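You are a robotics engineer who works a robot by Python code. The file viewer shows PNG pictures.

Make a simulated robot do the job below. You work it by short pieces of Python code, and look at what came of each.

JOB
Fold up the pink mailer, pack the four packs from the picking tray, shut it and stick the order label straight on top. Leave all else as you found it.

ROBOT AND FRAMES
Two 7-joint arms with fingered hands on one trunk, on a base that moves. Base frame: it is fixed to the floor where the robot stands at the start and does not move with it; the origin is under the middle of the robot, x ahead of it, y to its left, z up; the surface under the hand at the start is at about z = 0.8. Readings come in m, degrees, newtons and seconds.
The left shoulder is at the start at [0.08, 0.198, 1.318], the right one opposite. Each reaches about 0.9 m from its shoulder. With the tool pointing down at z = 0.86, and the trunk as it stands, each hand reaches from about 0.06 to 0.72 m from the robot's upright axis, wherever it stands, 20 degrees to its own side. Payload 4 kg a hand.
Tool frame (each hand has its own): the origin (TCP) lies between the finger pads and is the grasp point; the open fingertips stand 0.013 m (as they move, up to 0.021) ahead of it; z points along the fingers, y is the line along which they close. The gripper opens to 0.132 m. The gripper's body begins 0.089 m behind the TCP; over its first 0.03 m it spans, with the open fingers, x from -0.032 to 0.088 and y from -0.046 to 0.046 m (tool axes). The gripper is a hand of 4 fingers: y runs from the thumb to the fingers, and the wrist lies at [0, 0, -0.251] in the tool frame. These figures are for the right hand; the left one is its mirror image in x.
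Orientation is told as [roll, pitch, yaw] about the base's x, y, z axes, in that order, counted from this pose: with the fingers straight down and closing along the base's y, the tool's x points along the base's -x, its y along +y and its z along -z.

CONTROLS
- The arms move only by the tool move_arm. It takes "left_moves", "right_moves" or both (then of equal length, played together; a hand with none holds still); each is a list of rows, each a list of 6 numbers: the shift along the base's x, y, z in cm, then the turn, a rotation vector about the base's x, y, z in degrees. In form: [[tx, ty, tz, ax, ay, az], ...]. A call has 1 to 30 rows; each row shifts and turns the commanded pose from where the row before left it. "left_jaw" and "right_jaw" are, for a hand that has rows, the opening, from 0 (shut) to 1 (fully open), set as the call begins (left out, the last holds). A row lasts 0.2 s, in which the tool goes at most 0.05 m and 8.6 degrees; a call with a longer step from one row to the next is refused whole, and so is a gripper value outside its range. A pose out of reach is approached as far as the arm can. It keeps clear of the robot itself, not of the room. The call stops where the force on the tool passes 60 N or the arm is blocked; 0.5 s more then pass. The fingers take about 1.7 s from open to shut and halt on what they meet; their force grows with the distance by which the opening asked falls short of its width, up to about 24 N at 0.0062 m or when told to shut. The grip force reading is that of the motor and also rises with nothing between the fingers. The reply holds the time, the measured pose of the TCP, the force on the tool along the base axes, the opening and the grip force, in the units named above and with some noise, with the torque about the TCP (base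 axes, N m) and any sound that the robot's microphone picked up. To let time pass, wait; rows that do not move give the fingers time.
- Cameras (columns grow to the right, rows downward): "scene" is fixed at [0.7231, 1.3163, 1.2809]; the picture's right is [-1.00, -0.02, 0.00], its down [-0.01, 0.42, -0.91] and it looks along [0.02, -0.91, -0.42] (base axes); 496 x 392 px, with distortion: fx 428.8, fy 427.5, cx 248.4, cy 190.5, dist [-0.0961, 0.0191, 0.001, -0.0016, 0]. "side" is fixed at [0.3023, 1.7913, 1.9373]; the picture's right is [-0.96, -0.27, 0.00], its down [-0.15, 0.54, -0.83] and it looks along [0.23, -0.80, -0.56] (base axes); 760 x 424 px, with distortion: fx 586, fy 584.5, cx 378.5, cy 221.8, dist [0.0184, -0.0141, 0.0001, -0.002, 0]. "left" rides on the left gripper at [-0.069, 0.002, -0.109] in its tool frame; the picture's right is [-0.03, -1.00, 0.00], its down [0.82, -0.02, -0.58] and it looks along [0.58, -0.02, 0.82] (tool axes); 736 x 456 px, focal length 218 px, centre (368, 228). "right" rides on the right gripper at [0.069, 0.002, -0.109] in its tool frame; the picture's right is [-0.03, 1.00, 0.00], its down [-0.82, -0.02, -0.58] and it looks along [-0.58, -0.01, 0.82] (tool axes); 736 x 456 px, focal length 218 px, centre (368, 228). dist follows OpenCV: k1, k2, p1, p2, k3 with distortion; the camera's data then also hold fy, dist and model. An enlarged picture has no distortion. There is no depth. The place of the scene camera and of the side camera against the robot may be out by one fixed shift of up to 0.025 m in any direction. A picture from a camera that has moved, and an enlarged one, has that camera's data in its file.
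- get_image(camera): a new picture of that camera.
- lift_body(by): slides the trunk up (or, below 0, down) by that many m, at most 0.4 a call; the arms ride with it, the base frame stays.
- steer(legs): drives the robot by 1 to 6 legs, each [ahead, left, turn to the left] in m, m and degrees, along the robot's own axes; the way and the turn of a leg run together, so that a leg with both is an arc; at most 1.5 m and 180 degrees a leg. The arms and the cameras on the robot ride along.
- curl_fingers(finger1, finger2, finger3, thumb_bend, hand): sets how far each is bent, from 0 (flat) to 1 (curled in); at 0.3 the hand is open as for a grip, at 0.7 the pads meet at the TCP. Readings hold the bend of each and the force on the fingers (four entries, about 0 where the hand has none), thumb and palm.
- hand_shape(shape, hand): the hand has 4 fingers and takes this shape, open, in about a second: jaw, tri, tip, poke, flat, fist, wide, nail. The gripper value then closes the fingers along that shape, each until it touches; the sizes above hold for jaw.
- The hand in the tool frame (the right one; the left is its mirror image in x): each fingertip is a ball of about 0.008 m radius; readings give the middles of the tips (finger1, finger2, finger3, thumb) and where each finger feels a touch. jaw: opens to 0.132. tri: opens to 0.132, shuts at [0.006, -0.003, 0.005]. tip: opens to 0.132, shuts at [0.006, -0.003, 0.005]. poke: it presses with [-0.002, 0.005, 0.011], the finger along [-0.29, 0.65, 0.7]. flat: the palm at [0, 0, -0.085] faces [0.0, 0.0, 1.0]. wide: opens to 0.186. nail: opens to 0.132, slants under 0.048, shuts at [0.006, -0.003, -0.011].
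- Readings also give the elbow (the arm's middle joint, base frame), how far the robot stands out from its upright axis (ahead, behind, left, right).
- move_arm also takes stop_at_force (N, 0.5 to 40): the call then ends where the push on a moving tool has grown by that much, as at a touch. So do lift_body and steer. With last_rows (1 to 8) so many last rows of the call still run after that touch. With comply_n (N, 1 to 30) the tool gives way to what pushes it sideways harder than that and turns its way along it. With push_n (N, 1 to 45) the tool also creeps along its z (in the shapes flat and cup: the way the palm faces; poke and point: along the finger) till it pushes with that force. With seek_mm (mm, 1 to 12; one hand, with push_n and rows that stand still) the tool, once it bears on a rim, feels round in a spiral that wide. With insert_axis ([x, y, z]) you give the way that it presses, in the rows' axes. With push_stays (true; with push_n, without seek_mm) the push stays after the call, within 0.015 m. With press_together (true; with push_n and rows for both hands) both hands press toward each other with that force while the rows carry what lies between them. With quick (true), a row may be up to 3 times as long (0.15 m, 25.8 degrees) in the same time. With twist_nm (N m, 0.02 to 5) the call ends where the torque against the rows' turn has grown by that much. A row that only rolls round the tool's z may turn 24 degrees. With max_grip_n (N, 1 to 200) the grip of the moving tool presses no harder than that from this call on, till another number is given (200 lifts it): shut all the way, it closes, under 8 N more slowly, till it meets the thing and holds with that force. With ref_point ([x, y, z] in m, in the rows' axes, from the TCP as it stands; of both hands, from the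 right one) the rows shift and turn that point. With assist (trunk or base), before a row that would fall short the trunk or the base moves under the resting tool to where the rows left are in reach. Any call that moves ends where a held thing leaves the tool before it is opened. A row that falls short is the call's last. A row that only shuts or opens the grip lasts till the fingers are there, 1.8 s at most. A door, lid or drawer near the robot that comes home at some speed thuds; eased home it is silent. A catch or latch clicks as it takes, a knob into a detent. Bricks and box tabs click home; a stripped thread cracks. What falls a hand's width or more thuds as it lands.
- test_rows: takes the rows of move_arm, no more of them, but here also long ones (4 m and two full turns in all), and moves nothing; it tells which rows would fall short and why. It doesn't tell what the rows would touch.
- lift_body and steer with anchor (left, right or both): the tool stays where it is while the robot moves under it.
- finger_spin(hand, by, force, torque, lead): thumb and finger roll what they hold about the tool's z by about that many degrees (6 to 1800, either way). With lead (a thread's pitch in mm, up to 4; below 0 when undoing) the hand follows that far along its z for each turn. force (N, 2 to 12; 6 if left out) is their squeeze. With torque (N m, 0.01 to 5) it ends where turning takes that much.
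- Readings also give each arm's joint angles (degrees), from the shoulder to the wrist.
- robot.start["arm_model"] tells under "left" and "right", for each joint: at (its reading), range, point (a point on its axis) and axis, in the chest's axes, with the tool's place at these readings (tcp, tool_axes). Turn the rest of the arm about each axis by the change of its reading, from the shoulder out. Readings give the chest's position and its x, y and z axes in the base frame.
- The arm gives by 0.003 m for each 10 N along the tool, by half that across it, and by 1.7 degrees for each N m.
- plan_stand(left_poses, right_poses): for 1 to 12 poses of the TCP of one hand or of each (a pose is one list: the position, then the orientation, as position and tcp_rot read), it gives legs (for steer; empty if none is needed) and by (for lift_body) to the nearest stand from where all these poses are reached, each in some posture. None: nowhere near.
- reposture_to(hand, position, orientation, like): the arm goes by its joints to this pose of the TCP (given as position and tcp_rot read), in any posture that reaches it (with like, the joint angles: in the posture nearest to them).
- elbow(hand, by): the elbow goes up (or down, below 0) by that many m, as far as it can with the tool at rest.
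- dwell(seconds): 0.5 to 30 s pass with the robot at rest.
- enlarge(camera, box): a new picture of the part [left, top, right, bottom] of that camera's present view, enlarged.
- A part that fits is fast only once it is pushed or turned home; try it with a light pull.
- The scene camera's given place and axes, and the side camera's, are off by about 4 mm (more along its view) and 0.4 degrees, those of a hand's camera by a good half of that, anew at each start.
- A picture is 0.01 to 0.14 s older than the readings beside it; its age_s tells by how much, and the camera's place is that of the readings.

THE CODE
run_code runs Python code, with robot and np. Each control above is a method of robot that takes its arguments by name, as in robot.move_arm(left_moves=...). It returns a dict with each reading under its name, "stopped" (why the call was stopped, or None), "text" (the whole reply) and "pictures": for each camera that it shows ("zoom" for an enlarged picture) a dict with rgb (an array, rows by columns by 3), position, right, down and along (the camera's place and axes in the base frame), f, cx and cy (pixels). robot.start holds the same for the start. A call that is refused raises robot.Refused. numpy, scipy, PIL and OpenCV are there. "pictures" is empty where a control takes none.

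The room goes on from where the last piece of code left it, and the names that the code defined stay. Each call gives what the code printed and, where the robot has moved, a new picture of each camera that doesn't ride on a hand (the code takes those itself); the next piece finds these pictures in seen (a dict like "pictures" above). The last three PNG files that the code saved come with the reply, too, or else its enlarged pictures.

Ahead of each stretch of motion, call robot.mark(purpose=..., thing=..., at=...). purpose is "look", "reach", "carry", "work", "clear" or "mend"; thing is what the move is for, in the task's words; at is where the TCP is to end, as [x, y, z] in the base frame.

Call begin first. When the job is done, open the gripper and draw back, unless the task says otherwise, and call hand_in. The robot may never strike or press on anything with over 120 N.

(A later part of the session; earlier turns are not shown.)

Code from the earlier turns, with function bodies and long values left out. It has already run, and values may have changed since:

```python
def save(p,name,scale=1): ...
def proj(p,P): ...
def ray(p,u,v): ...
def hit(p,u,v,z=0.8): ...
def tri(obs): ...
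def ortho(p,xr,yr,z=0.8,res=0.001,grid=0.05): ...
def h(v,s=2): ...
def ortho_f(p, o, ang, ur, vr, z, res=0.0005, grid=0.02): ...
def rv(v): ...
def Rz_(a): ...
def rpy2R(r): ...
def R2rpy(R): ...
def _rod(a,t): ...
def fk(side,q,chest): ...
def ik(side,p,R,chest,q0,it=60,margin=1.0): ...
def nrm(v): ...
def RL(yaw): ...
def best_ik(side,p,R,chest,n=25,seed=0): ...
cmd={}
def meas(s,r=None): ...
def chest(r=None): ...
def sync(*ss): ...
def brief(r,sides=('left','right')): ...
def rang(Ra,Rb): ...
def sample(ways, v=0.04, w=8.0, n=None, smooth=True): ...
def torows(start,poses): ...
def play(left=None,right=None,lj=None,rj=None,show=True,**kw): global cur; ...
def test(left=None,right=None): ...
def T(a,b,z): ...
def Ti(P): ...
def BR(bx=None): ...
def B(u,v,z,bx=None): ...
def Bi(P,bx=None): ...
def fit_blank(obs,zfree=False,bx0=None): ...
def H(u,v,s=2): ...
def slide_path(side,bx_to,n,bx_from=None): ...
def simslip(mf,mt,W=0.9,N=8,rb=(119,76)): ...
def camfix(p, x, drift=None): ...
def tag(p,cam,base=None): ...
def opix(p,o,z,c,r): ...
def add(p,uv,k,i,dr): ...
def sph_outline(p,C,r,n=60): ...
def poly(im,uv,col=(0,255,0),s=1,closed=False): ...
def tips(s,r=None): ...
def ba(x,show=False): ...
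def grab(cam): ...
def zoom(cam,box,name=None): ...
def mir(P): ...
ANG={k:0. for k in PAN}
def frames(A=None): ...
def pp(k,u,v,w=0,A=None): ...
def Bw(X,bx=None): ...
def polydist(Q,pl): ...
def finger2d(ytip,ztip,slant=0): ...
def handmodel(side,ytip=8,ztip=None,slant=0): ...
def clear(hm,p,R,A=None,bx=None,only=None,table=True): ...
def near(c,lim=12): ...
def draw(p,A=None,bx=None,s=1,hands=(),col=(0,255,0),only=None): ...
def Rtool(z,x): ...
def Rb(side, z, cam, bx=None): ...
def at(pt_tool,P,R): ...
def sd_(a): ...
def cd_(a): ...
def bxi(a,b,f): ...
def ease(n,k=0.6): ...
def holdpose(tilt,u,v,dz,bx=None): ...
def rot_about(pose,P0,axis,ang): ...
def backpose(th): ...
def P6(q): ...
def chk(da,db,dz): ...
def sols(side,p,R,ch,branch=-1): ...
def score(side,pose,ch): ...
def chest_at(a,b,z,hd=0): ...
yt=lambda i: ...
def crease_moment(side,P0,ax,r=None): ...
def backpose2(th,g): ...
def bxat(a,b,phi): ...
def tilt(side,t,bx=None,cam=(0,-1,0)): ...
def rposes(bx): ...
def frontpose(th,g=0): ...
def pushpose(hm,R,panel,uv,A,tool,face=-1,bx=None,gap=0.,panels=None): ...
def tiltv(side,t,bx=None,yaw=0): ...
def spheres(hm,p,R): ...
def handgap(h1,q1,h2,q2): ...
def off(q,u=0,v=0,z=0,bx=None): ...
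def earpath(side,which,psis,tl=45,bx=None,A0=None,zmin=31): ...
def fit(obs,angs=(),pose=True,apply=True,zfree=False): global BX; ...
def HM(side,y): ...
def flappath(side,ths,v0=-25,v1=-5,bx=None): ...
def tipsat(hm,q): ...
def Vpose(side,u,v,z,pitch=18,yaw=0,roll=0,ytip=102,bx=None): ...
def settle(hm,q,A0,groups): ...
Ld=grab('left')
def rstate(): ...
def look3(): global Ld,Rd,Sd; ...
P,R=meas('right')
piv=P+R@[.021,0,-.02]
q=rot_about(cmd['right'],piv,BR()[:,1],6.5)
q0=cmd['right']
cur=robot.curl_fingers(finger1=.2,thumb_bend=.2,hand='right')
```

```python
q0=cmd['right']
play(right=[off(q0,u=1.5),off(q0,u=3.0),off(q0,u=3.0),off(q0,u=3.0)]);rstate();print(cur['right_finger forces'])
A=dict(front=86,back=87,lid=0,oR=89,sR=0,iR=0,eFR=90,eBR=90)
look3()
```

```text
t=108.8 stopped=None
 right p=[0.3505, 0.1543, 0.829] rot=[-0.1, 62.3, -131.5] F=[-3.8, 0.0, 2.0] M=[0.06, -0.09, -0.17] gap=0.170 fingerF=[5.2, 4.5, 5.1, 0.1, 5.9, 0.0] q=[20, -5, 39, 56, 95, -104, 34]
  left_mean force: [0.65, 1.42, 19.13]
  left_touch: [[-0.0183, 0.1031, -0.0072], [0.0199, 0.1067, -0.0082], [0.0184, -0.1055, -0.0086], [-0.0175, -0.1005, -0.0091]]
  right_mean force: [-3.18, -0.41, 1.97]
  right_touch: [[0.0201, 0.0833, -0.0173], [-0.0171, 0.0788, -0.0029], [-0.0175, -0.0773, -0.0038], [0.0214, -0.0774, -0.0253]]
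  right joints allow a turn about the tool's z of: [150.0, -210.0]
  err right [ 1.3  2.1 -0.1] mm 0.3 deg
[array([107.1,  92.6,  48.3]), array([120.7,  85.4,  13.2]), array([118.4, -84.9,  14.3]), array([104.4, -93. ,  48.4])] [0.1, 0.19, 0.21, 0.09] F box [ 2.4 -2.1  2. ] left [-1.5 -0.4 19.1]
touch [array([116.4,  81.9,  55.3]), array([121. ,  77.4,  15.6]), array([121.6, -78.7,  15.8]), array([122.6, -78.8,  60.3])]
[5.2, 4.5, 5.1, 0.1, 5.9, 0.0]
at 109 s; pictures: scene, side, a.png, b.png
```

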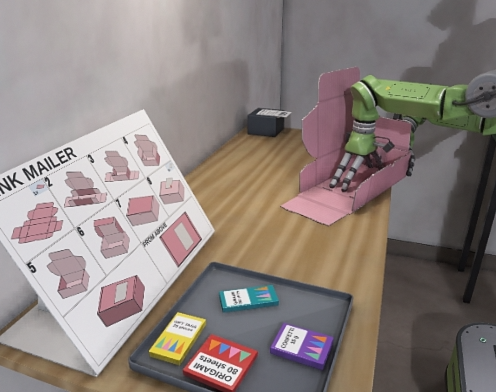

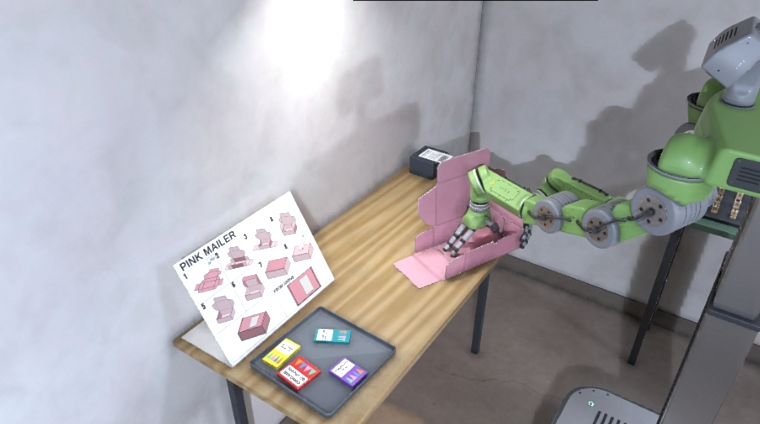

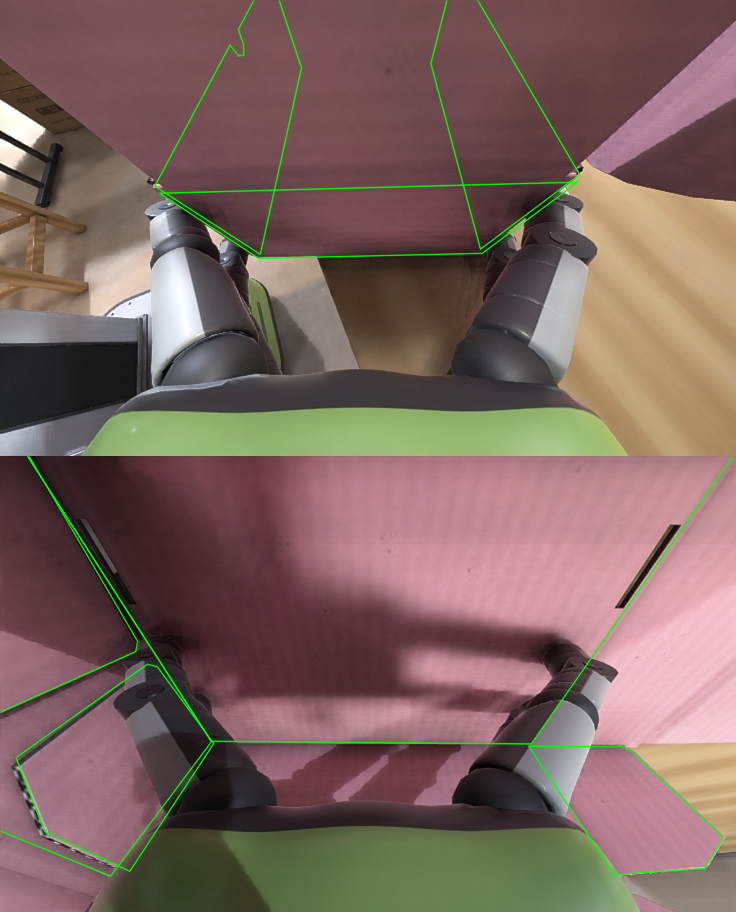

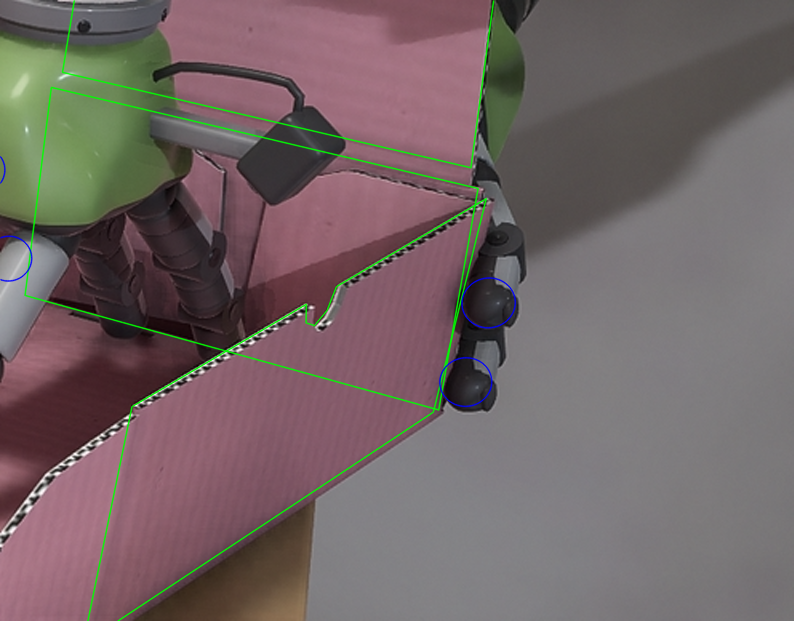

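```python
ANG.update(front=86,back=87,lid=0,oR=89,sR=0,iR=0,eFR=90,eBR=90)
hR=HM('right',90);qR=meas('right')
def Lt(t,bx=None): return Rb('left',[sd_(t),0,-cd_(t)],[0,-1,0],bx)
print('cur R diff',rang(Lt(0),meas('left')[1]),[np.round(Bi(t)) for t in tips('left')])
for y in (12.5,20,31):
  for t in (0,10,15,20,25):
    row=[]
    for v in (0,-20):
        R=Lt(t);q=at([0,-y,7],B(104.3,v,35),R)
        c=clear(HM('left',y),*q,dict(sR=90,iR=90),only=['oR','sR','front','back','lid','base'])
        row.append((handgap(HM('left',y),q,hR,qR),near(c,6)))
    print(y,t,row)
print('start')
for y in (12.5,20,31):
  for t in (0,10,20,30):
    row=[]
    for v in (0,-20,-40):
        R=Lt(t);q=at([0,-y,7],B(138,v,152),R)
        row.append((handgap(HM('left',y),q,hR,qR),clear(HM('left',y),*q,only=['iR'])['iR'][:2]))
    print(y,t,row)
```

```text
cur R diff 0.9711411266345102 [array([107.,  -4.,  10.]), array([106.,  33.,  11.]), array([-101.,   34.,   10.]), array([-97.,  -1.,   9.])]
12.5 0 [((0, 'f2p', 'f1p'), {'oR': (-0.8, 'f2T')}), ((-11, 'f1p', 'thp'), {'oR': (-0.8, 'f1T')})]
12.5 10 [((9, 'f2p', 'f1p'), {'oR': (-1.6, 'f1T')}), ((-1, 'f1m', 'thp'), {'oR': (-1.6, 'f1T')})]
12.5 15 [((14, 'f2p', 'f1p'), {'oR': (-2.3, 'f1T'), 'sR': (4.7, 'f1m')}), ((4, 'f1m', 'thp'), {'oR': (-2.3, 'f1T'), 'sR': (4.7, 'f1m')})]
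12.5 20 [((18, 'f2m', 'f1p'), {'oR': (-3.2, 'f2T'), 'sR': (0.8, 'f2m')}), ((7, 'f1m', 'thp'), {'oR': (-3.2, 'f2T'), 'sR': (0.8, 'f1m')})]
12.5 25 [((22, 'f2m', 'f1p'), {'oR': (-6.0, 'f1m'), 'sR': (-3.2, 'f1m')}), ((11, 'f1m', 'thp'), {'oR': (-6.0, 'f1m'), 'sR': (-3.2, 'f2m')})]
20 0 [((-8, 'f2p', 'f1p'), {}), ((-18, 'f1m', 'thp'), {})]
20 10 [((1, 'f2p', 'f1p'), {}), ((-8, 'f1m', 'thp'), {})]
20 15 [((7, 'f2m', 'f1p'), {}), ((-4, 'f1m', 'thp'), {})]
20 20 [((11, 'f2m', 'f1p'), {}), ((0, 'f1m', 'thp'), {})]
20 25 [((15, 'f2m', 'f1p'), {'oR': (5.6, 'f1m')}), ((3, 'f1m', 'thp'), {'oR': (5.6, 'f1m')})]
31 0 [((-17, 'palm', 'cam'), {}), ((-17, 'f2p', 'palm'), {})]
31 10 [((-10, 'f1p', 'palm'), {}), ((-18, 'f1m', 'thp'), {})]
31 15 [((-5, 'f2m', 'f1p'), {}), ((-15, 'f1m', 'thp'), {})]
31 20 [((0, 'f2m', 'f1p'), {}), ((-12, 'f1m', 'thp'), {})]
31 25 [((3, 'f2m', 'f1p'), {}), ((-9, 'f1d', 'thp'), {})]
start
12.5 0 [((0, 'f2d', 'cam'), (0.9, 'thd')), ((-8, 'f2d', 'cam'), (-0.6, 'thd')), ((4, 'f2d', 'cam'), (0.4, 'thd'))]
12.5 10 [((2, 'f2T', 'cam'), (-1.6, 'thd')), ((-5, 'f2T', 'cam'), (-3.6, 'thd')), ((6, 'f2T', 'cam'), (-2.2, 'thd'))]
12.5 20 [((4, 'f2T', 'cam'), (-4.5, 'f3d')), ((-2, 'f2T', 'cam'), (-6.5, 'thd')), ((8, 'f2T', 'cam'), (-4.5, 'f3d'))]
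12.5 30 [((7, 'f2T', 'cam'), (-7.2, 'f3d')), ((2, 'f2T', 'cam'), (-8.6, 'thd')), ((10, 'f2T', 'cam'), (-7.2, 'thd'))]
20 0 [((-6, 'f2T', 'cam'), (1.9, 'thd')), ((-20, 'f2T', 'cam'), (0.6, 'thd')), ((-1, 'f2T', 'cam'), (1.5, 'thd'))]
20 10 [((-4, 'f2T', 'cam'), (-0.5, 'thd')), ((-14, 'f2T', 'cam'), (-2.3, 'thd')), ((0, 'f2T', 'cam'), (-1.2, 'thd'))]
20 20 [((0, 'f2T', 'cam'), (-3.3, 'thd')), ((-7, 'f2T', 'cam'), (-5.3, 'thd')), ((4, 'f2T', 'cam'), (-3.5, 'thd'))]
20 30 [((5, 'f2T', 'cam'), (-6.1, 'thd')), ((-1, 'f2T', 'cam'), (-7.8, 'thd')), ((8, 'f2T', 'cam'), (-6.1, 'thd'))]
31 0 [((2, 'f2T', 'cam'), (3.2, 'thd')), ((-4, 'f2T', 'cam'), (2.4, 'thd')), ((6, 'f2T', 'cam'), (3.1, 'thd'))]
31 10 [((4, 'f2T', 'cam'), (0.8, 'thd')), ((-2, 'f2T', 'cam'), (-0.6, 'thd')), ((8, 'f2T', 'cam'), (0.3, 'thd'))]
31 20 [((9, 'f2T', 'cam'), (-1.6, 'f3d')), ((4, 'f2T', 'cam'), (-3.6, 'thd')), ((12, 'f2T', 'cam'), (-2.2, 'thd'))]
31 30 [((14, 'f2T', 'cam'), (-4.5, 'f3d')), ((10, 'f2T', 'cam'), (-6.6, 'thd')), ((17, 'f2T', 'cam'), (-4.5, 'f3d'))]
at 109 s; pictures: none, as the robot has not moved
```

```python
hW=HM('left',102);TP=[0,102,-12]
def rollA(th): 
    a=min(th,90);return dict(sR=a,iR=th-a)
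def rollpose(th,gap=0.):
    t=np.interp(th,[0,30,90,180],[20,16,3,3]);s=np.interp(th,[0,20,45,90,140,180],[271,265,259,258,256,252])
    return pushpose(hW,Lt(t),'iR',(s,0),rollA(th),TP,gap=gap)
ths=[0,10,20,32,45,60,75,90,105,120,135,150,165,180]
RP=[rollpose(t) for t in ths]
for t,q in zip(ths,RP):
    c=clear(hW,*q,rollA(t))
    print(t,np.round(Bi(q[0]+q[1]@np.array(TP)/1000)),near(c,14),handgap(hW,q,hR,qR))
q0=cmd['left'];m=meas('left')
top=at(TP,B(112,0,180),Lt(19))
ways=[q0,(B(0,15,8),Lt(0),.012),(*at(TP,B(95,8,80),Lt(3)),.04),(*at(TP,B(100,2,150),Lt(13)),.04),top]
up=sample(ways,v=.035,w=6)
for q in up: print(np.round(Bi(q[0]+q[1]@np.array(TP)/1000)),near(clear(hW,*q),10))
test(left=up+[off(RP[0],u=8,z=10)]+RP)
```

```text
0 [152.  -0. 152.] {'iR': (-0.1, 'f2m')} (9, 'f2T', 'cam')
10 [134.  -0. 152.] {'iR': (-0.1, 'f1m')} (26, 'f2T', 'cam')
20 [118.   0. 149.] {'iR': (-0.1, 'f1m')} (41, 'f2T', 'cam')
32 [101.   0. 142.] {'iR': (-0.1, 'f2m')} (58, 'f2T', 'cam')
45 [ 86.  -0. 130.] {'iR': (0.0, 'f1m')} (74, 'f2T', 'cam')
60 [ 74.  -0. 119.] {'iR': (-0.0, 'f1T')} (79, 'f2T', 'f1p')
75 [ 65.  -0. 105.] {'iR': (-0.0, 'f2T')} (79, 'f2T', 'f1m')
90 [61. -0. 90.] {'iR': (-0.0, 'f1T')} (76, 'f2T', 'f1m')
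105 [61.  0. 75.] {'iR': (0.0, 'f1T')} (72, 'f2T', 'f1d')
120 [64.  0. 62.] {'iR': (-0.0, 'f1T')} (67, 'f2T', 'f1d')
135 [71. -0. 49.] {'iR': (0.0, 'f1T')} (63, 'f2T', 'f1d')
150 [81. -0. 40.] {'iR': (-0.0, 'f1T')} (59, 'f2T', 'f1d')
165 [92. -0. 34.] {'iR': (-0.0, 'f1T'), 'base': (12.2, 'thT'), 'oL': (13.9, 'f3T')} (55, 'f2d', 'f1m')
180 [105.  -0.  31.] {'iR': (-0.0, 'f1T'), 'eFR': (2.7, 'f1T'), 'eBR': (2.7, 'f2T'), 'oR': (6.2, 'f1T'), 'base': (9.3, 'thT'), 'table': (12.3, 'thT')} (49, 'f2d', 'f1m')
[104.  14.   2.] {'base': (-8.0, 'f1T'), 'table': (-7.0, 'f3T'), 'eBR': (4.2, 'f2T'), 'eFR': (5.9, 'f1T'), 'oR': (6.6, 'f2T')}
[102.  15.  15.] {'base': (3.6, 'f3T'), 'eBR': (5.1, 'f2T'), 'eFR': (5.3, 'f1T'), 'table': (6.6, 'f3T'), 'oR': (8.4, 'f2T')}
[99. 12. 42.] {'eFR': (8.5, 'f1T'), 'eBR': (8.5, 'f2T')}
[95.  8. 83.] {}
[ 97.   5. 122.] {}
[101.   2. 154.] {}
[112.   0. 180.] {}
every row is in reach
left fingertips at the last pose, as now bent (base frame): [[0.341, 0.169, 0.832], [0.368, 0.145, 0.832], [0.505, 0.301, 0.822], [0.475, 0.321, 0.823]]
at 109 s; pictures: scene, side
```

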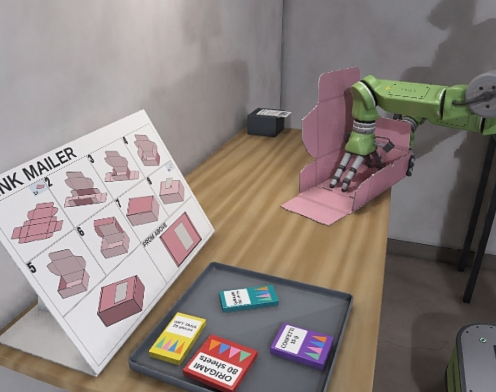

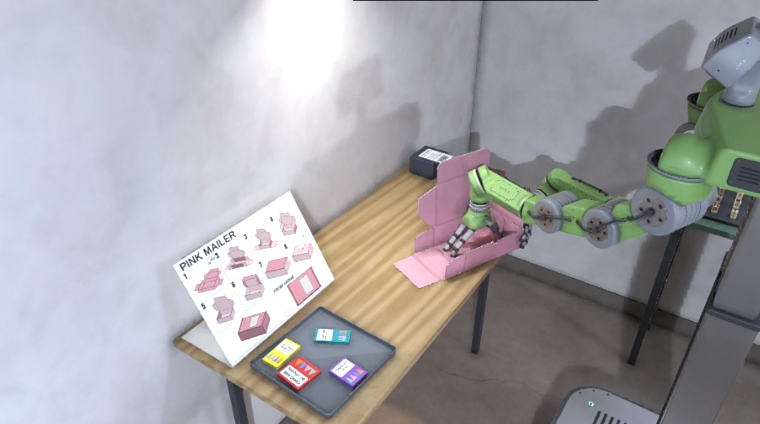

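```python
def rollpose(th,gap=0.):
    t=np.interp(th,[0,30,90,180],[20,16,3,3]);s=np.interp(th,[0,15,30,45,90,140,180],[279.5,272.5,264.6,259.5,258,256,252])
    return pushpose(hW,Lt(t),'iR',(s,0),rollA(th),TP,gap=gap)
RP=[rollpose(t) for t in ths]
for t,q in zip(ths[:6],RP):
    print(t,np.round(Bi(q[0]+q[1]@np.array(TP)/1000)),near(clear(hW,*q,rollA(t)),14),handgap(hW,q,hR,qR))
q0=cmd['left'];m=meas('left')
top=at(TP,B(128,0,180),Lt(20))
ways=[q0,(*off(q0,z=16,u=-1),.008),(*at(TP,B(96,10,80),Lt(3)),.04),(*at(TP,B(101,3,155),Lt(14)),.04),(*at(TP,B(113,1,178),Lt(18)),.03),(*top,.02)]
up=sample(ways,v=.035,w=6)
for q in up: print(np.round(Bi(q[0]+q[1]@np.array(TP)/1000)),near(clear(hW,*q),10))
robot.mark(purpose='reach',thing='right inner wall of the pink mailer',at=[float(x) for x in top[0]])
play(left=up);rstate();print(cur['right_finger forces'])
A={};look3()
```

```text
0 [138.   0. 161.] {'iR': (-0.1, 'f1d')} (23, 'f2T', 'cam')
10 [125.   0. 158.] {'iR': (-0.0, 'f1d')} (34, 'f2T', 'cam')
20 [113.   0. 153.] {'iR': (0.0, 'f1d')} (45, 'f2T', 'cam')
32 [100.  -0. 143.] {'iR': (-0.1, 'f1d')} (59, 'f2T', 'cam')
45 [ 85.  -0. 131.] {'iR': (-0.0, 'f1m')} (75, 'f2T', 'cam')
60 [ 74.  -0. 119.] {'iR': (-0.0, 'f1T')} (79, 'f2T', 'f1p')
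[105.  12.   2.] {'base': (-8.1, 'thd'), 'table': (-8.0, 'thT'), 'eBR': (2.8, 'f2T'), 'eFR': (4.4, 'f1T'), 'oR': (4.9, 'f2T')}
[105.  12.  13.] {'base': (0.1, 'thT'), 'eBR': (2.6, 'f2T'), 'eFR': (3.0, 'f1T'), 'table': (3.1, 'thT'), 'oR': (5.8, 'f2T')}
[99. 10. 53.] {'eBR': (8.8, 'f2T'), 'eFR': (8.9, 'f1T')}
[96.  9. 98.] {}
[ 99.   5. 139.] {}
[110.   1. 175.] {'iR': (9.6, 'f2T')}
[128.  -0. 180.] {}
t=110.7 stopped=None
 left p=[0.3999, 0.2087, 0.9361] rot=[19.6, 0.2, 138.7] F=[0.1, -0.6, 0.3] M=[-0.01, -0.03, -0.02] gap=0.184 fingerF=[0.0, 0.0, 0.1, 0.1, 0.1, 0.0] q=[-19, 34, 40, 32, 71, -135, -38]
  right_touch: [[0.0197, 0.0782, -0.0222], [-0.0168, 0.0792, -0.0015], [-0.0173, -0.0776, -0.0026], [0.0214, -0.0768, -0.0232]]
  left joints allow a turn about the tool's z of: [150.0, -220.0]
  err left [-0.5 -0.3  2.8] mm 0.4 deg
[array([105.4,  92.9,  47.8]), array([117.6,  85.7,  12.6]), array([117.6, -83.9,  13.9]), array([103.5, -92.1,  48. ])] [0.11, 0.19, 0.21, 0.09] F box [ 1.4 -1.   3.9] left [0.4 0.5 0.3]
touch [array([119.8,  77.8,  56.8]), array([118.5,  78.8,  14.9]), array([119.6, -78. ,  15.1]), array([119.8, -77.2,  58.9])]
[4.8, 4.9, 4.9, 0.1, 5.0, 0.0]
at 111 s; pictures: scene, side, a.png, b.png
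```

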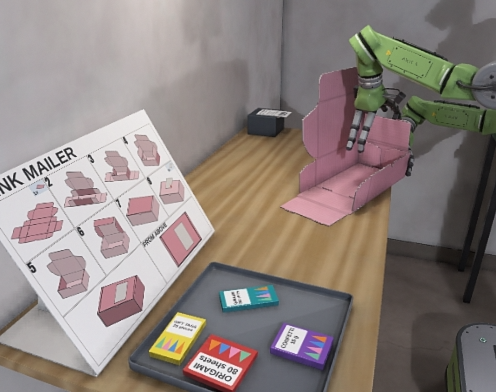

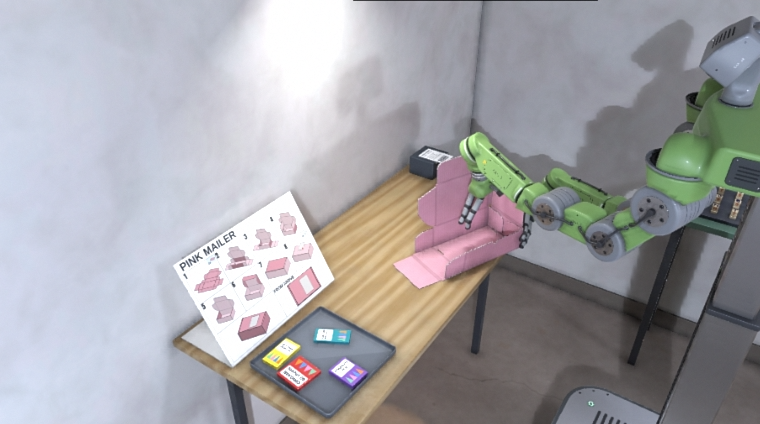

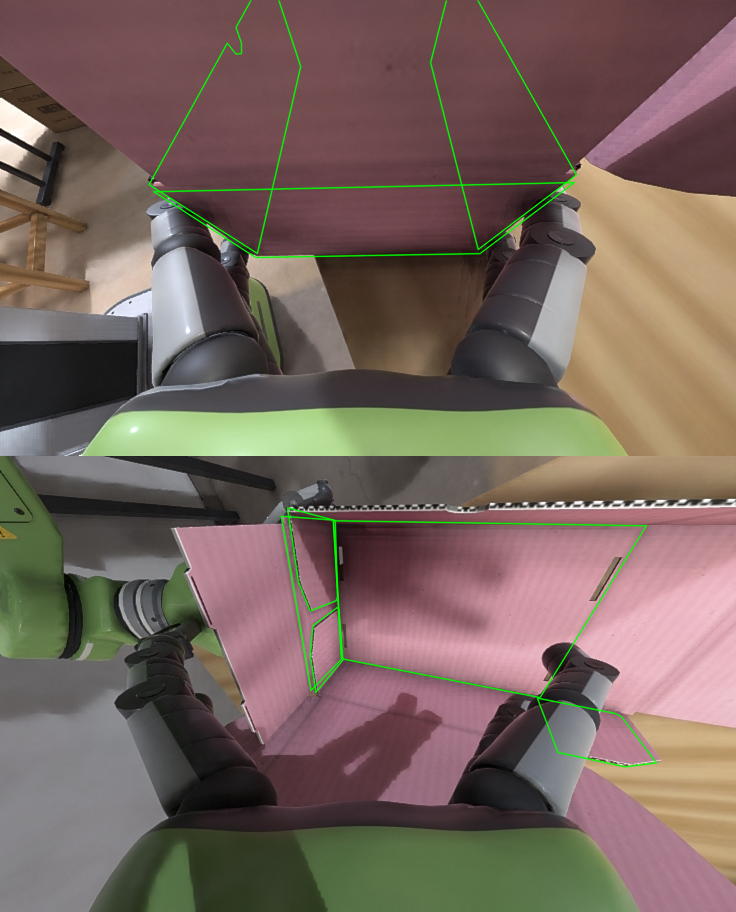

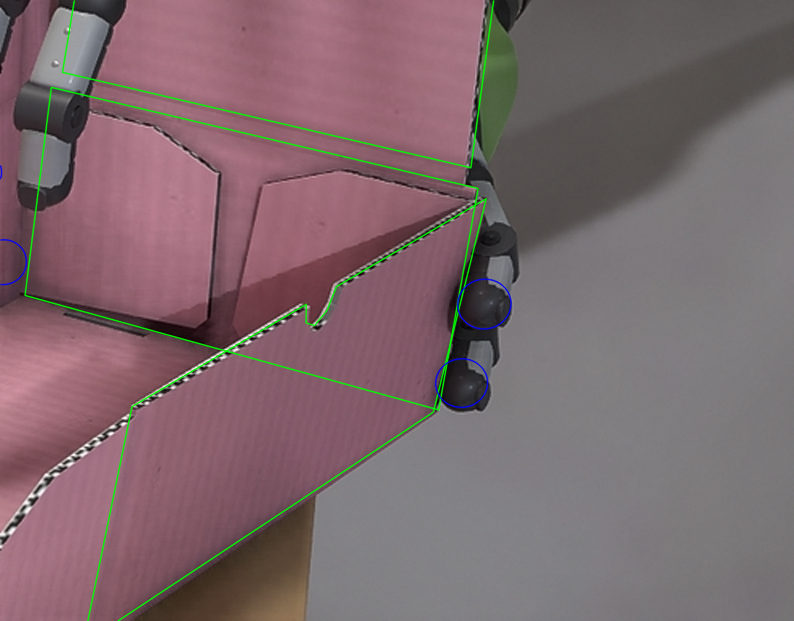

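```python
save(draw(Ld,{},s=2,only=['iR','sR','front','base'],hands=('left',)),'a.png')
print([np.round(Bi(t),1) for t in tips('left')])
```

```text
[array([127.8, -18.6, 183. ]), array([128.3,  17.5, 182.1]), array([-58.6,  17.4, 111.2]), array([-61.9, -19.7, 116.7])]
at 111 s; pictures: a.png
```

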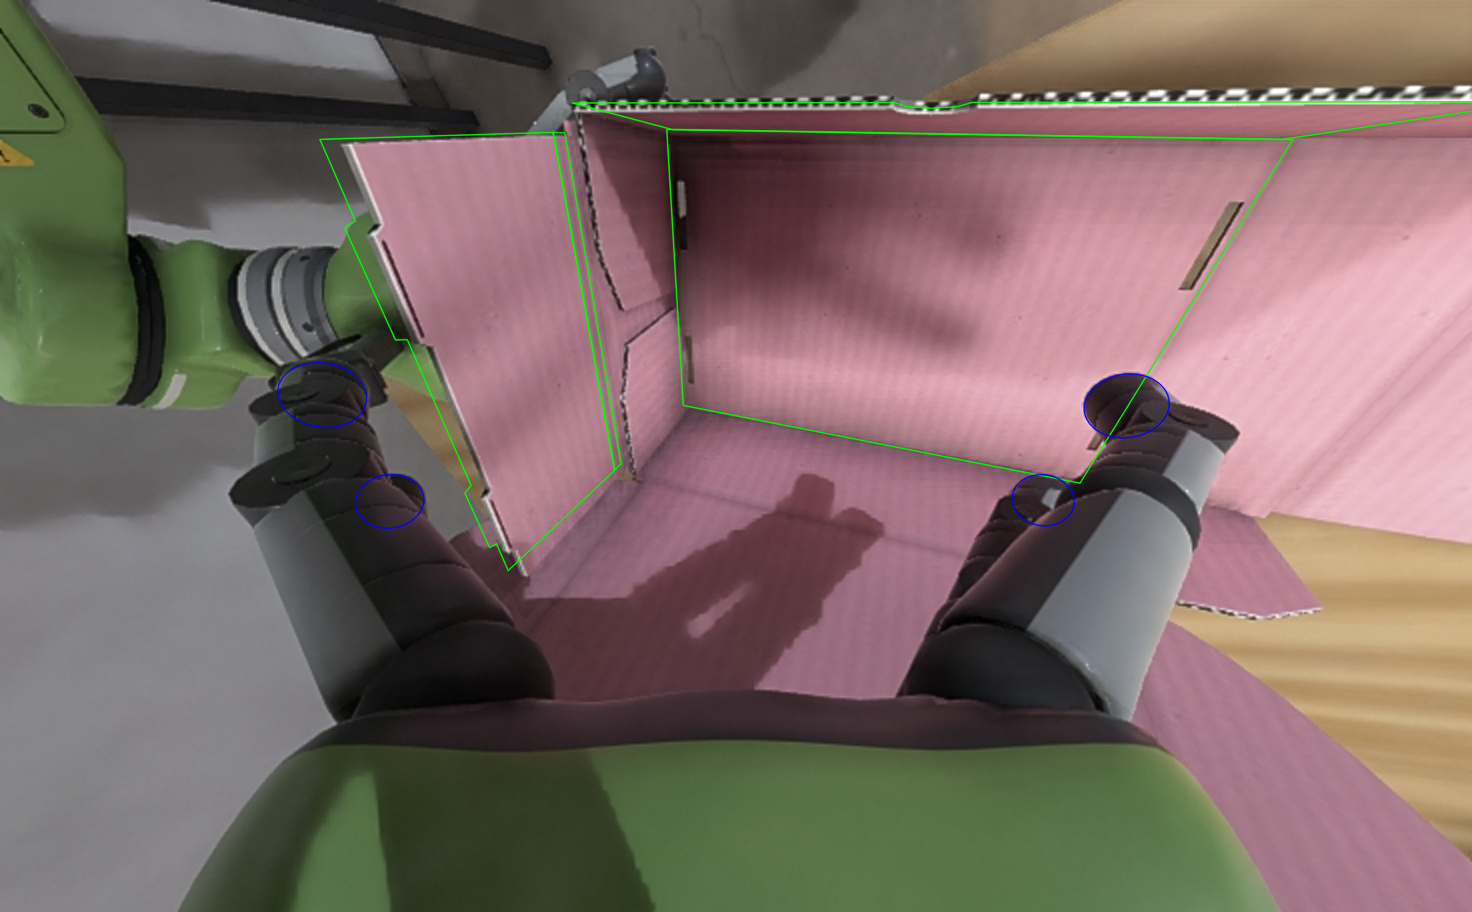

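```python
path=[off(RP[0],u=-2,z=1)]+[off(q,z=-2) for q in RP[1:-1]]
robot.mark(purpose='work',thing='right inner wall of the pink mailer',at=[float(x) for x in path[-1][0]])
play(left=path,show=True);rstate();print(cur['right_finger forces'],[np.round(Bi(t),1) for t in tips('left')])
A=dict(sR=90,iR=75);look3()
```

```text
t=113.8 stopped=None
 left p=[0.4317, 0.2443, 0.8171] rot=[4.1, 0.3, 138.8] F=[5.2, 7.6, 6.7] M=[-0.66, 0.42, 0.04] gap=0.184 fingerF=[2.6, 8.0, 0.0, 0.0, 0.1, 0.0] q=[-21, 37, 22, 36, 43, -116, -54]
  left_touch: [[-0.0173, 0.1096, -0.0088], [0.0185, 0.1094, -0.0087], None, None]
  right_touch: [[0.0203, 0.0789, -0.0217], [-0.0164, 0.0795, -0.0031], [-0.0172, -0.0769, -0.0029], [0.0208, -0.0773, -0.0246]]
  left joints allow a turn about the tool's z of: [120.0, -230.0]
  err left [1.5 1.3 3.1] mm 1.1 deg
[array([107.8,  92.5,  47.6]), array([121.6,  85.2,  13.6]), array([119.6, -84.4,  13.8]), array([105.4, -91.2,  47.9])] [0.11, 0.19, 0.21, 0.09] F box [7.6 1.8 1.6] left [-9.1 -1.1  6.7]
touch [array([121.4,  78. ,  56.9]), array([122. ,  78.6,  15.8]), array([121.9, -77.8,  15.3]), array([123.3, -78.2,  59. ])]
[6.0, 5.3, 4.7, 0.0, 5.5, 0.0] [array([ 88.7, -17.9,  36.6]), array([88.6, 18.6, 36.5]), array([-109.7,   17.6,   18.6]), array([-111.4,  -19.6,   24.7])]
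at 114 s; pictures: scene, side, a.png, b.png
```

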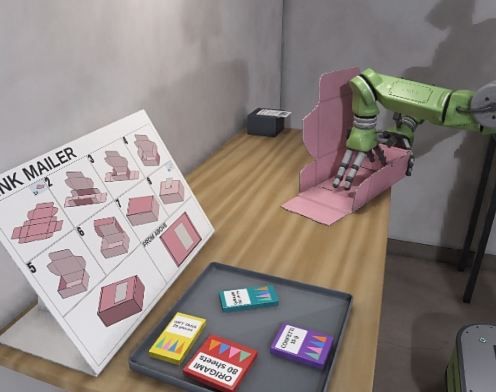

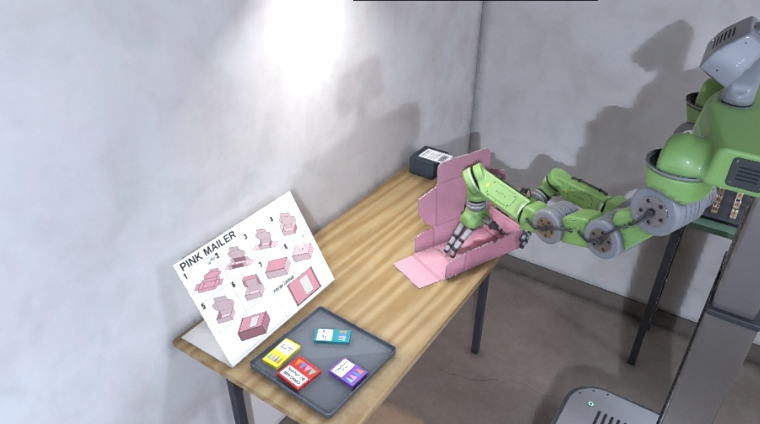

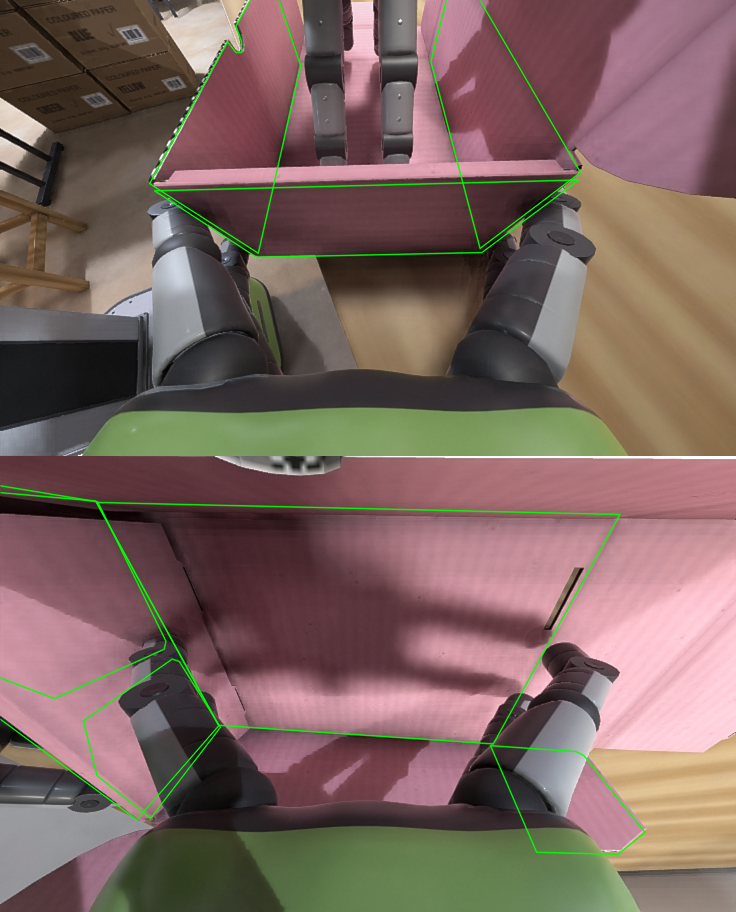

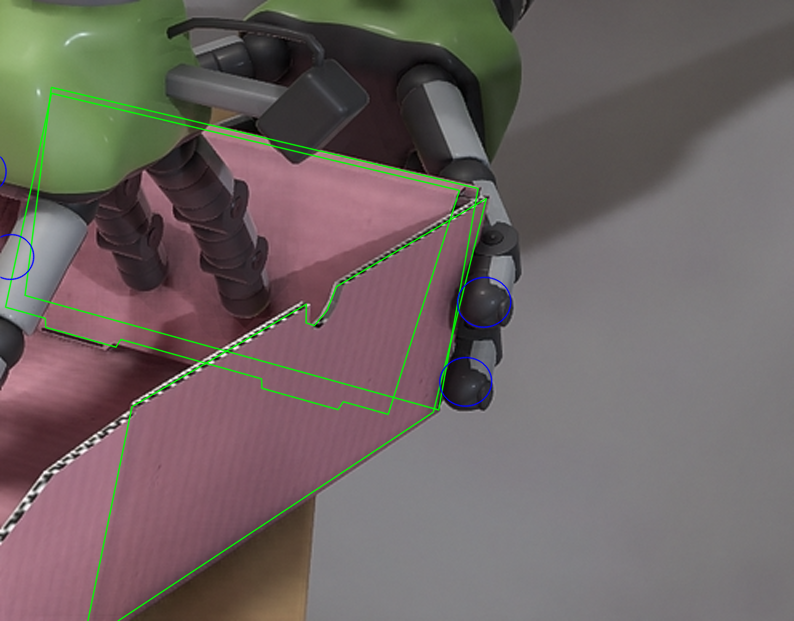

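```python
q0=cmd['left'];b0=Bi(q0[0]+q0[1]@np.array(TP)/1000);print(np.round(b0,1))
path=[at(TP,B(b0[0]+d,0,b0[2]+dz),Lt(t)) for d,dz,t in ((4,0.5,2),(8,1,1),(12,1.5,0.5),(16,1.5,0),(19,1,0))]
robot.mark(purpose='work',thing='right inner wall of the pink mailer',at=[float(x) for x in path[-1][0]])
play(left=path,stop_at_force=22);rstate();print(cur['right_finger forces'],[np.round(Bi(t),1) for t in tips('left')])
A=dict(sR=90,iR=90);look3()
```

```text
[92.3 -0.  31.8]
t=115.3 stopped=None
 left p=[0.4245, 0.2364, 0.826] rot=[1.4, 0.2, 138.6] F=[16.3, 18.6, 9.5] M=[-0.74, 0.87, -0.15] gap=0.184 fingerF=[19.0, 6.8, 0.1, 0.0, 0.0, 0.0] q=[-23, 36, 23, 36, 41, -117, -50]
  left_touch: [[-0.0171, 0.1066, -0.0061], [0.0193, 0.1066, -0.0054], None, None]
  right_touch: [[0.0206, 0.079, -0.0246], [-0.0163, 0.0781, -0.0055], [-0.018, -0.0757, -0.0066], [0.0202, -0.0769, -0.0275]]
  left joints allow a turn about the tool's z of: [120.0, -230.0]
  err left [6.3 7.1 5.7] mm 1.4 deg
[array([113.6,  94.8,  46.4]), array([125.2,  87.1,  12.7]), array([124.2, -83.9,  13.7]), array([111.6, -91.2,  47.6])] [0.1, 0.18, 0.21, 0.09] F box [22.8 -0.6  1.3] left [-24.7  -0.    9.5]
touch [array([128.6,  78.7,  58.3]), array([128.8,  77.7,  16.7]), array([130.2, -76.1,  16.1]), array([130.9, -77.2,  59.7])]
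[8.1, 5.7, 5.5, 0.0, 8.9, 0.1] [array([ 97.8, -17.5,  37.3]), array([97.5, 17.4, 39.5]), array([-98.8,  17.7,  32.2]), array([-100.3,  -19.4,   38.4])]
at 116 s; pictures: scene, side, a.png, b.png
```

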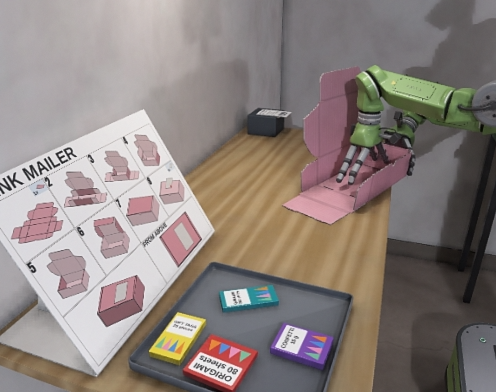

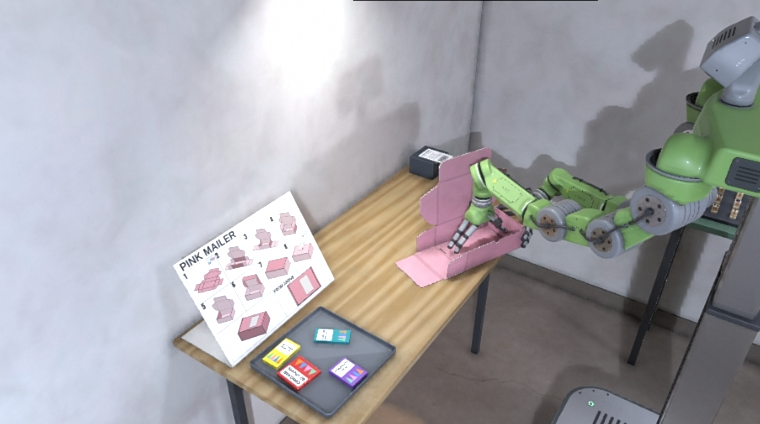

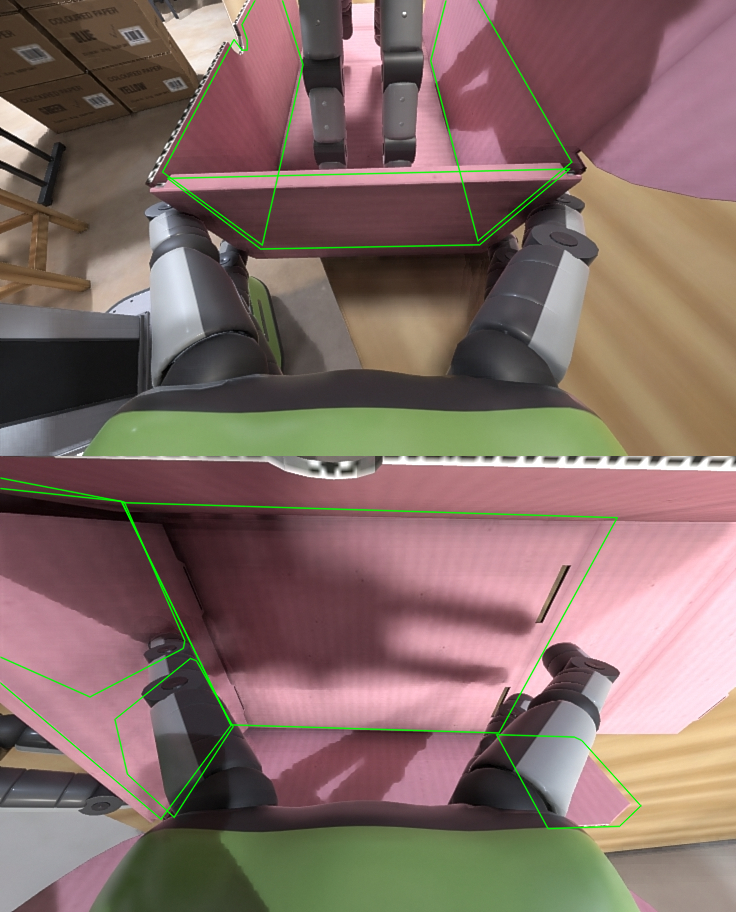

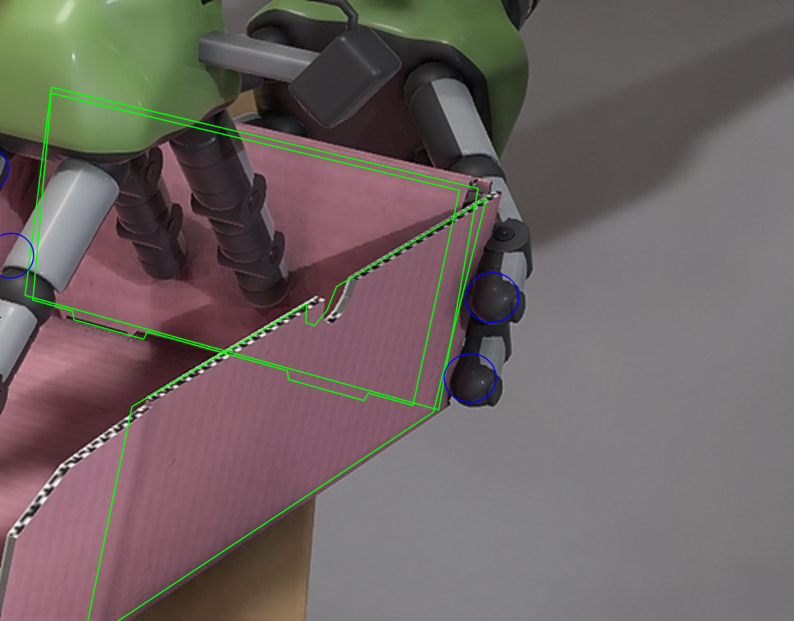

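```python
z1=zoom('right',[130,140,260,220],'a.png');z2=zoom('left',[120,40,300,300],'b.png');z3=zoom('scene',[355,140,425,195],'c.png')
```

```text
at 116 s; pictures: a.png, b.png, c.png
```

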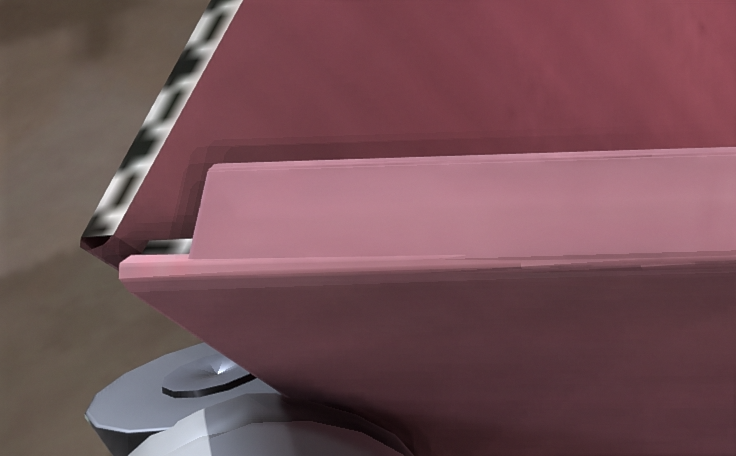

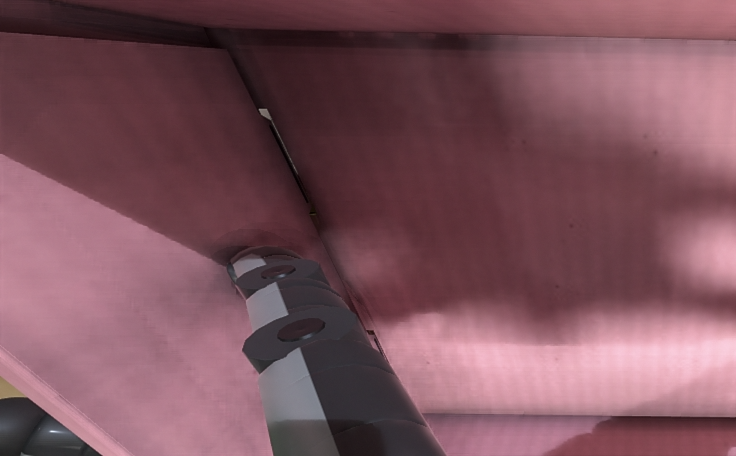

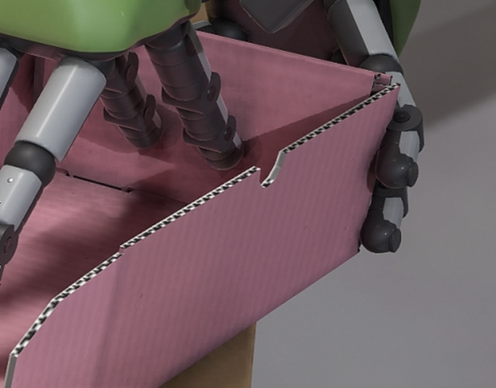

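```python
q0=cmd['left']
path=[off(q0,z=d) for d in (2.5,5,7.5)]
robot.mark(purpose='work',thing='right inner wall of the pink mailer',at=[float(x) for x in path[-1][0]])
play(left=path);rstate();print(cur['right_finger forces'],[np.round(Bi(t),1) for t in tips('left')])
z1=zoom('right',[130,140,260,220],'a.png');z2=zoom('left',[120,40,300,300],'b.png');z3=zoom('scene',[355,140,425,195],'c.png')
```

```text
t=117.1 stopped=None
 left p=[0.4202, 0.2348, 0.8247] rot=[-0.7, -0.3, 139.2] F=[11.1, 9.3, -3.2] M=[0.19, -0.07, 0.2] gap=0.185 fingerF=[8.6, 5.7, 0.1, 0.0, 0.0, 0.1] q=[-25, 36, 24, 36, 39, -118, -48]
  left_touch: [[-0.0176, 0.1127, -0.0119], [0.018, 0.1129, -0.013], None, None]
  right_touch: [[0.0204, 0.0794, -0.024], [-0.0172, 0.0793, -0.0034], [-0.0176, -0.0769, -0.0046], [0.0209, -0.0774, -0.0256]]
  left joints allow a turn about the tool's z of: [120.0, -230.0]
  err left [ 2.   5.5 -3.1] mm 0.9 deg
[array([111.1,  93.8,  47.5]), array([122.5,  85.9,  12.9]), array([122.5, -83.9,  14.2]), array([108.2, -91.3,  47.4])] [0.11, 0.18, 0.21, 0.09] F box [13.8 -2.5  3.4] left [-14.3   2.2  -3.2]
touch [array([125.8,  79.2,  58.2]), array([125.1,  78.9,  15.3]), array([126.5, -77.3,  16. ]), array([127.1, -77.6,  59.9])]
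[6.5, 4.7, 5.7, 0.1, 7.5, 0.0] [array([107.6, -18.4,  36.9]), array([108.4,  16.2,  36.5]), array([-94.6,  14.6,  34.3]), array([-95.5, -22.5,  40.9])]
at 117 s; pictures: scene, side, a.png, b.png, c.png
```

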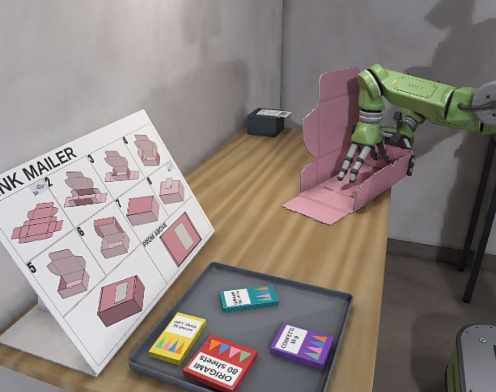

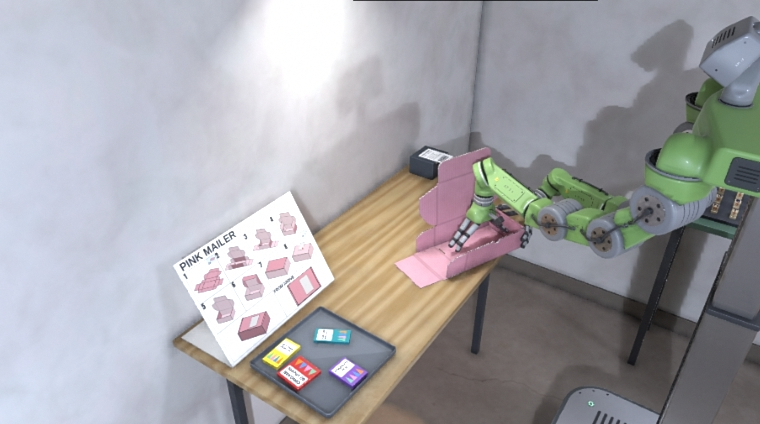

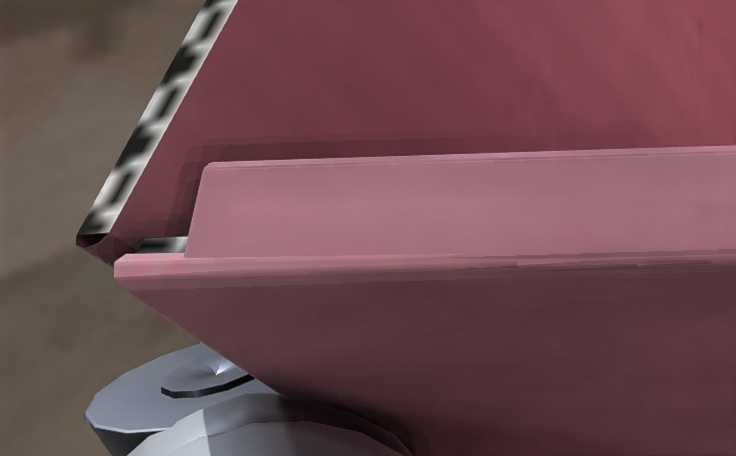

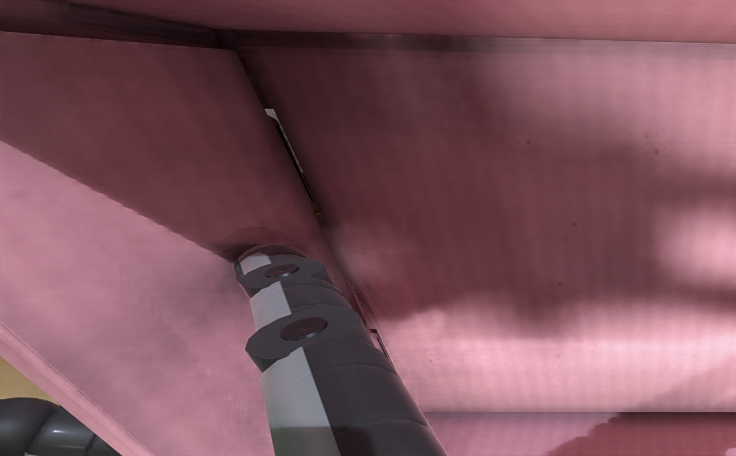

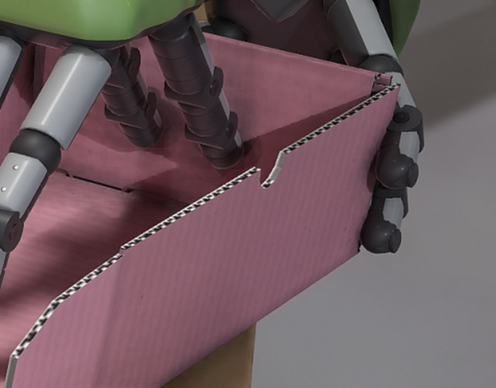

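```python
z1=zoom('left',[160,85,240,175],'a.png');z2=zoom('left',[200,200,280,280],'b.png')
Ld=grab('left');Rd=grab('right')
save(np.vstack([draw(Rd,dict(sR=90,iR=90),s=1.5,only=['oR','front','back','iR']),draw(Ld,dict(sR=90,iR=90),s=1.5,only=['iR','base','eBL'])]),'c.png')
print(cur['text'])
```

```text
time_s: 117.1
left_position: [0.4202, 0.2348, 0.8247]
left_tcp_rot: [-0.7, -0.3, 139.2]
left_wrist_force: [11.1, 9.3, -3.2]
left_moment: [0.19, -0.07, 0.2]
left_finger_gap: 0.1849
left_finger_force: 0.1
left_shape: wide
left_bend: [0.0, 0.0, 0.04, 0.0]
left_finger forces: [8.6, 5.7, 0.1, 0.0, 0.0, 0.1]
left_fingertips: [[-0.0172, 0.1035, -0.0129], [0.0174, 0.1046, -0.0127], [0.0175, -0.0984, -0.008], [-0.0196, -0.0997, -0.0144]]
left_touch: [[-0.0176, 0.1127, -0.0119], [0.018, 0.1129, -0.013], -, -]
left_joint angles: [-24.6, 35.8, 23.9, 36.1, 39.1, -118.1, -48.5]
left_elbow: [0.1905, 0.4364, 1.0828]
right_position: [0.3487, 0.1507, 0.8287]
right_tcp_rot: [-0.4, 62.2, -131.6]
right_wrist_force: [-11.0, -8.7, 3.4]
right_moment: [0.15, -0.14, -0.02]
right_finger_gap: 0.1701
right_finger_force: 12.1
right_shape: fingers
right_bend: [0.11, 0.18, 0.21, 0.09]
right_finger forces: [6.5, 4.7, 5.7, 0.1, 7.5, 0.0]
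right_fingertips: [[0.0179, 0.0941, -0.006], [-0.0181, 0.0863, 0.0], [-0.0174, -0.0835, -0.0002], [0.0187, -0.091, -0.003]]
right_touch: [[0.0204, 0.0794, -0.024], [-0.0172, 0.0793, -0.0034], [-0.0176, -0.0769, -0.0046], [0.0209, -0.0774, -0.0256]]
right_joint angles: [20.4, -5.8, 40.0, 55.0, 95.4, -105.2, 33.9]
right_elbow: [-0.0411, 0.1763, 0.986]
left joints allow a turn about the tool's z of: [120.0, -230.0]
trunk travel left (down, up): [-0.686, 0.154]
robot x, y, heading: [-0.1401, 0.4544, -18.0]
stands out: [0.667, 0.275, 0.286, 0.391]
chest position: [-0.1366, 0.4523, 1.2736]
chest axes: [[0.9514, -0.3078, -0.0027], [0.3078, 0.9514, 0.001], [0.0022, -0.0018, 1.0]]
at 117 s; pictures: a.png, b.png, c.png
```

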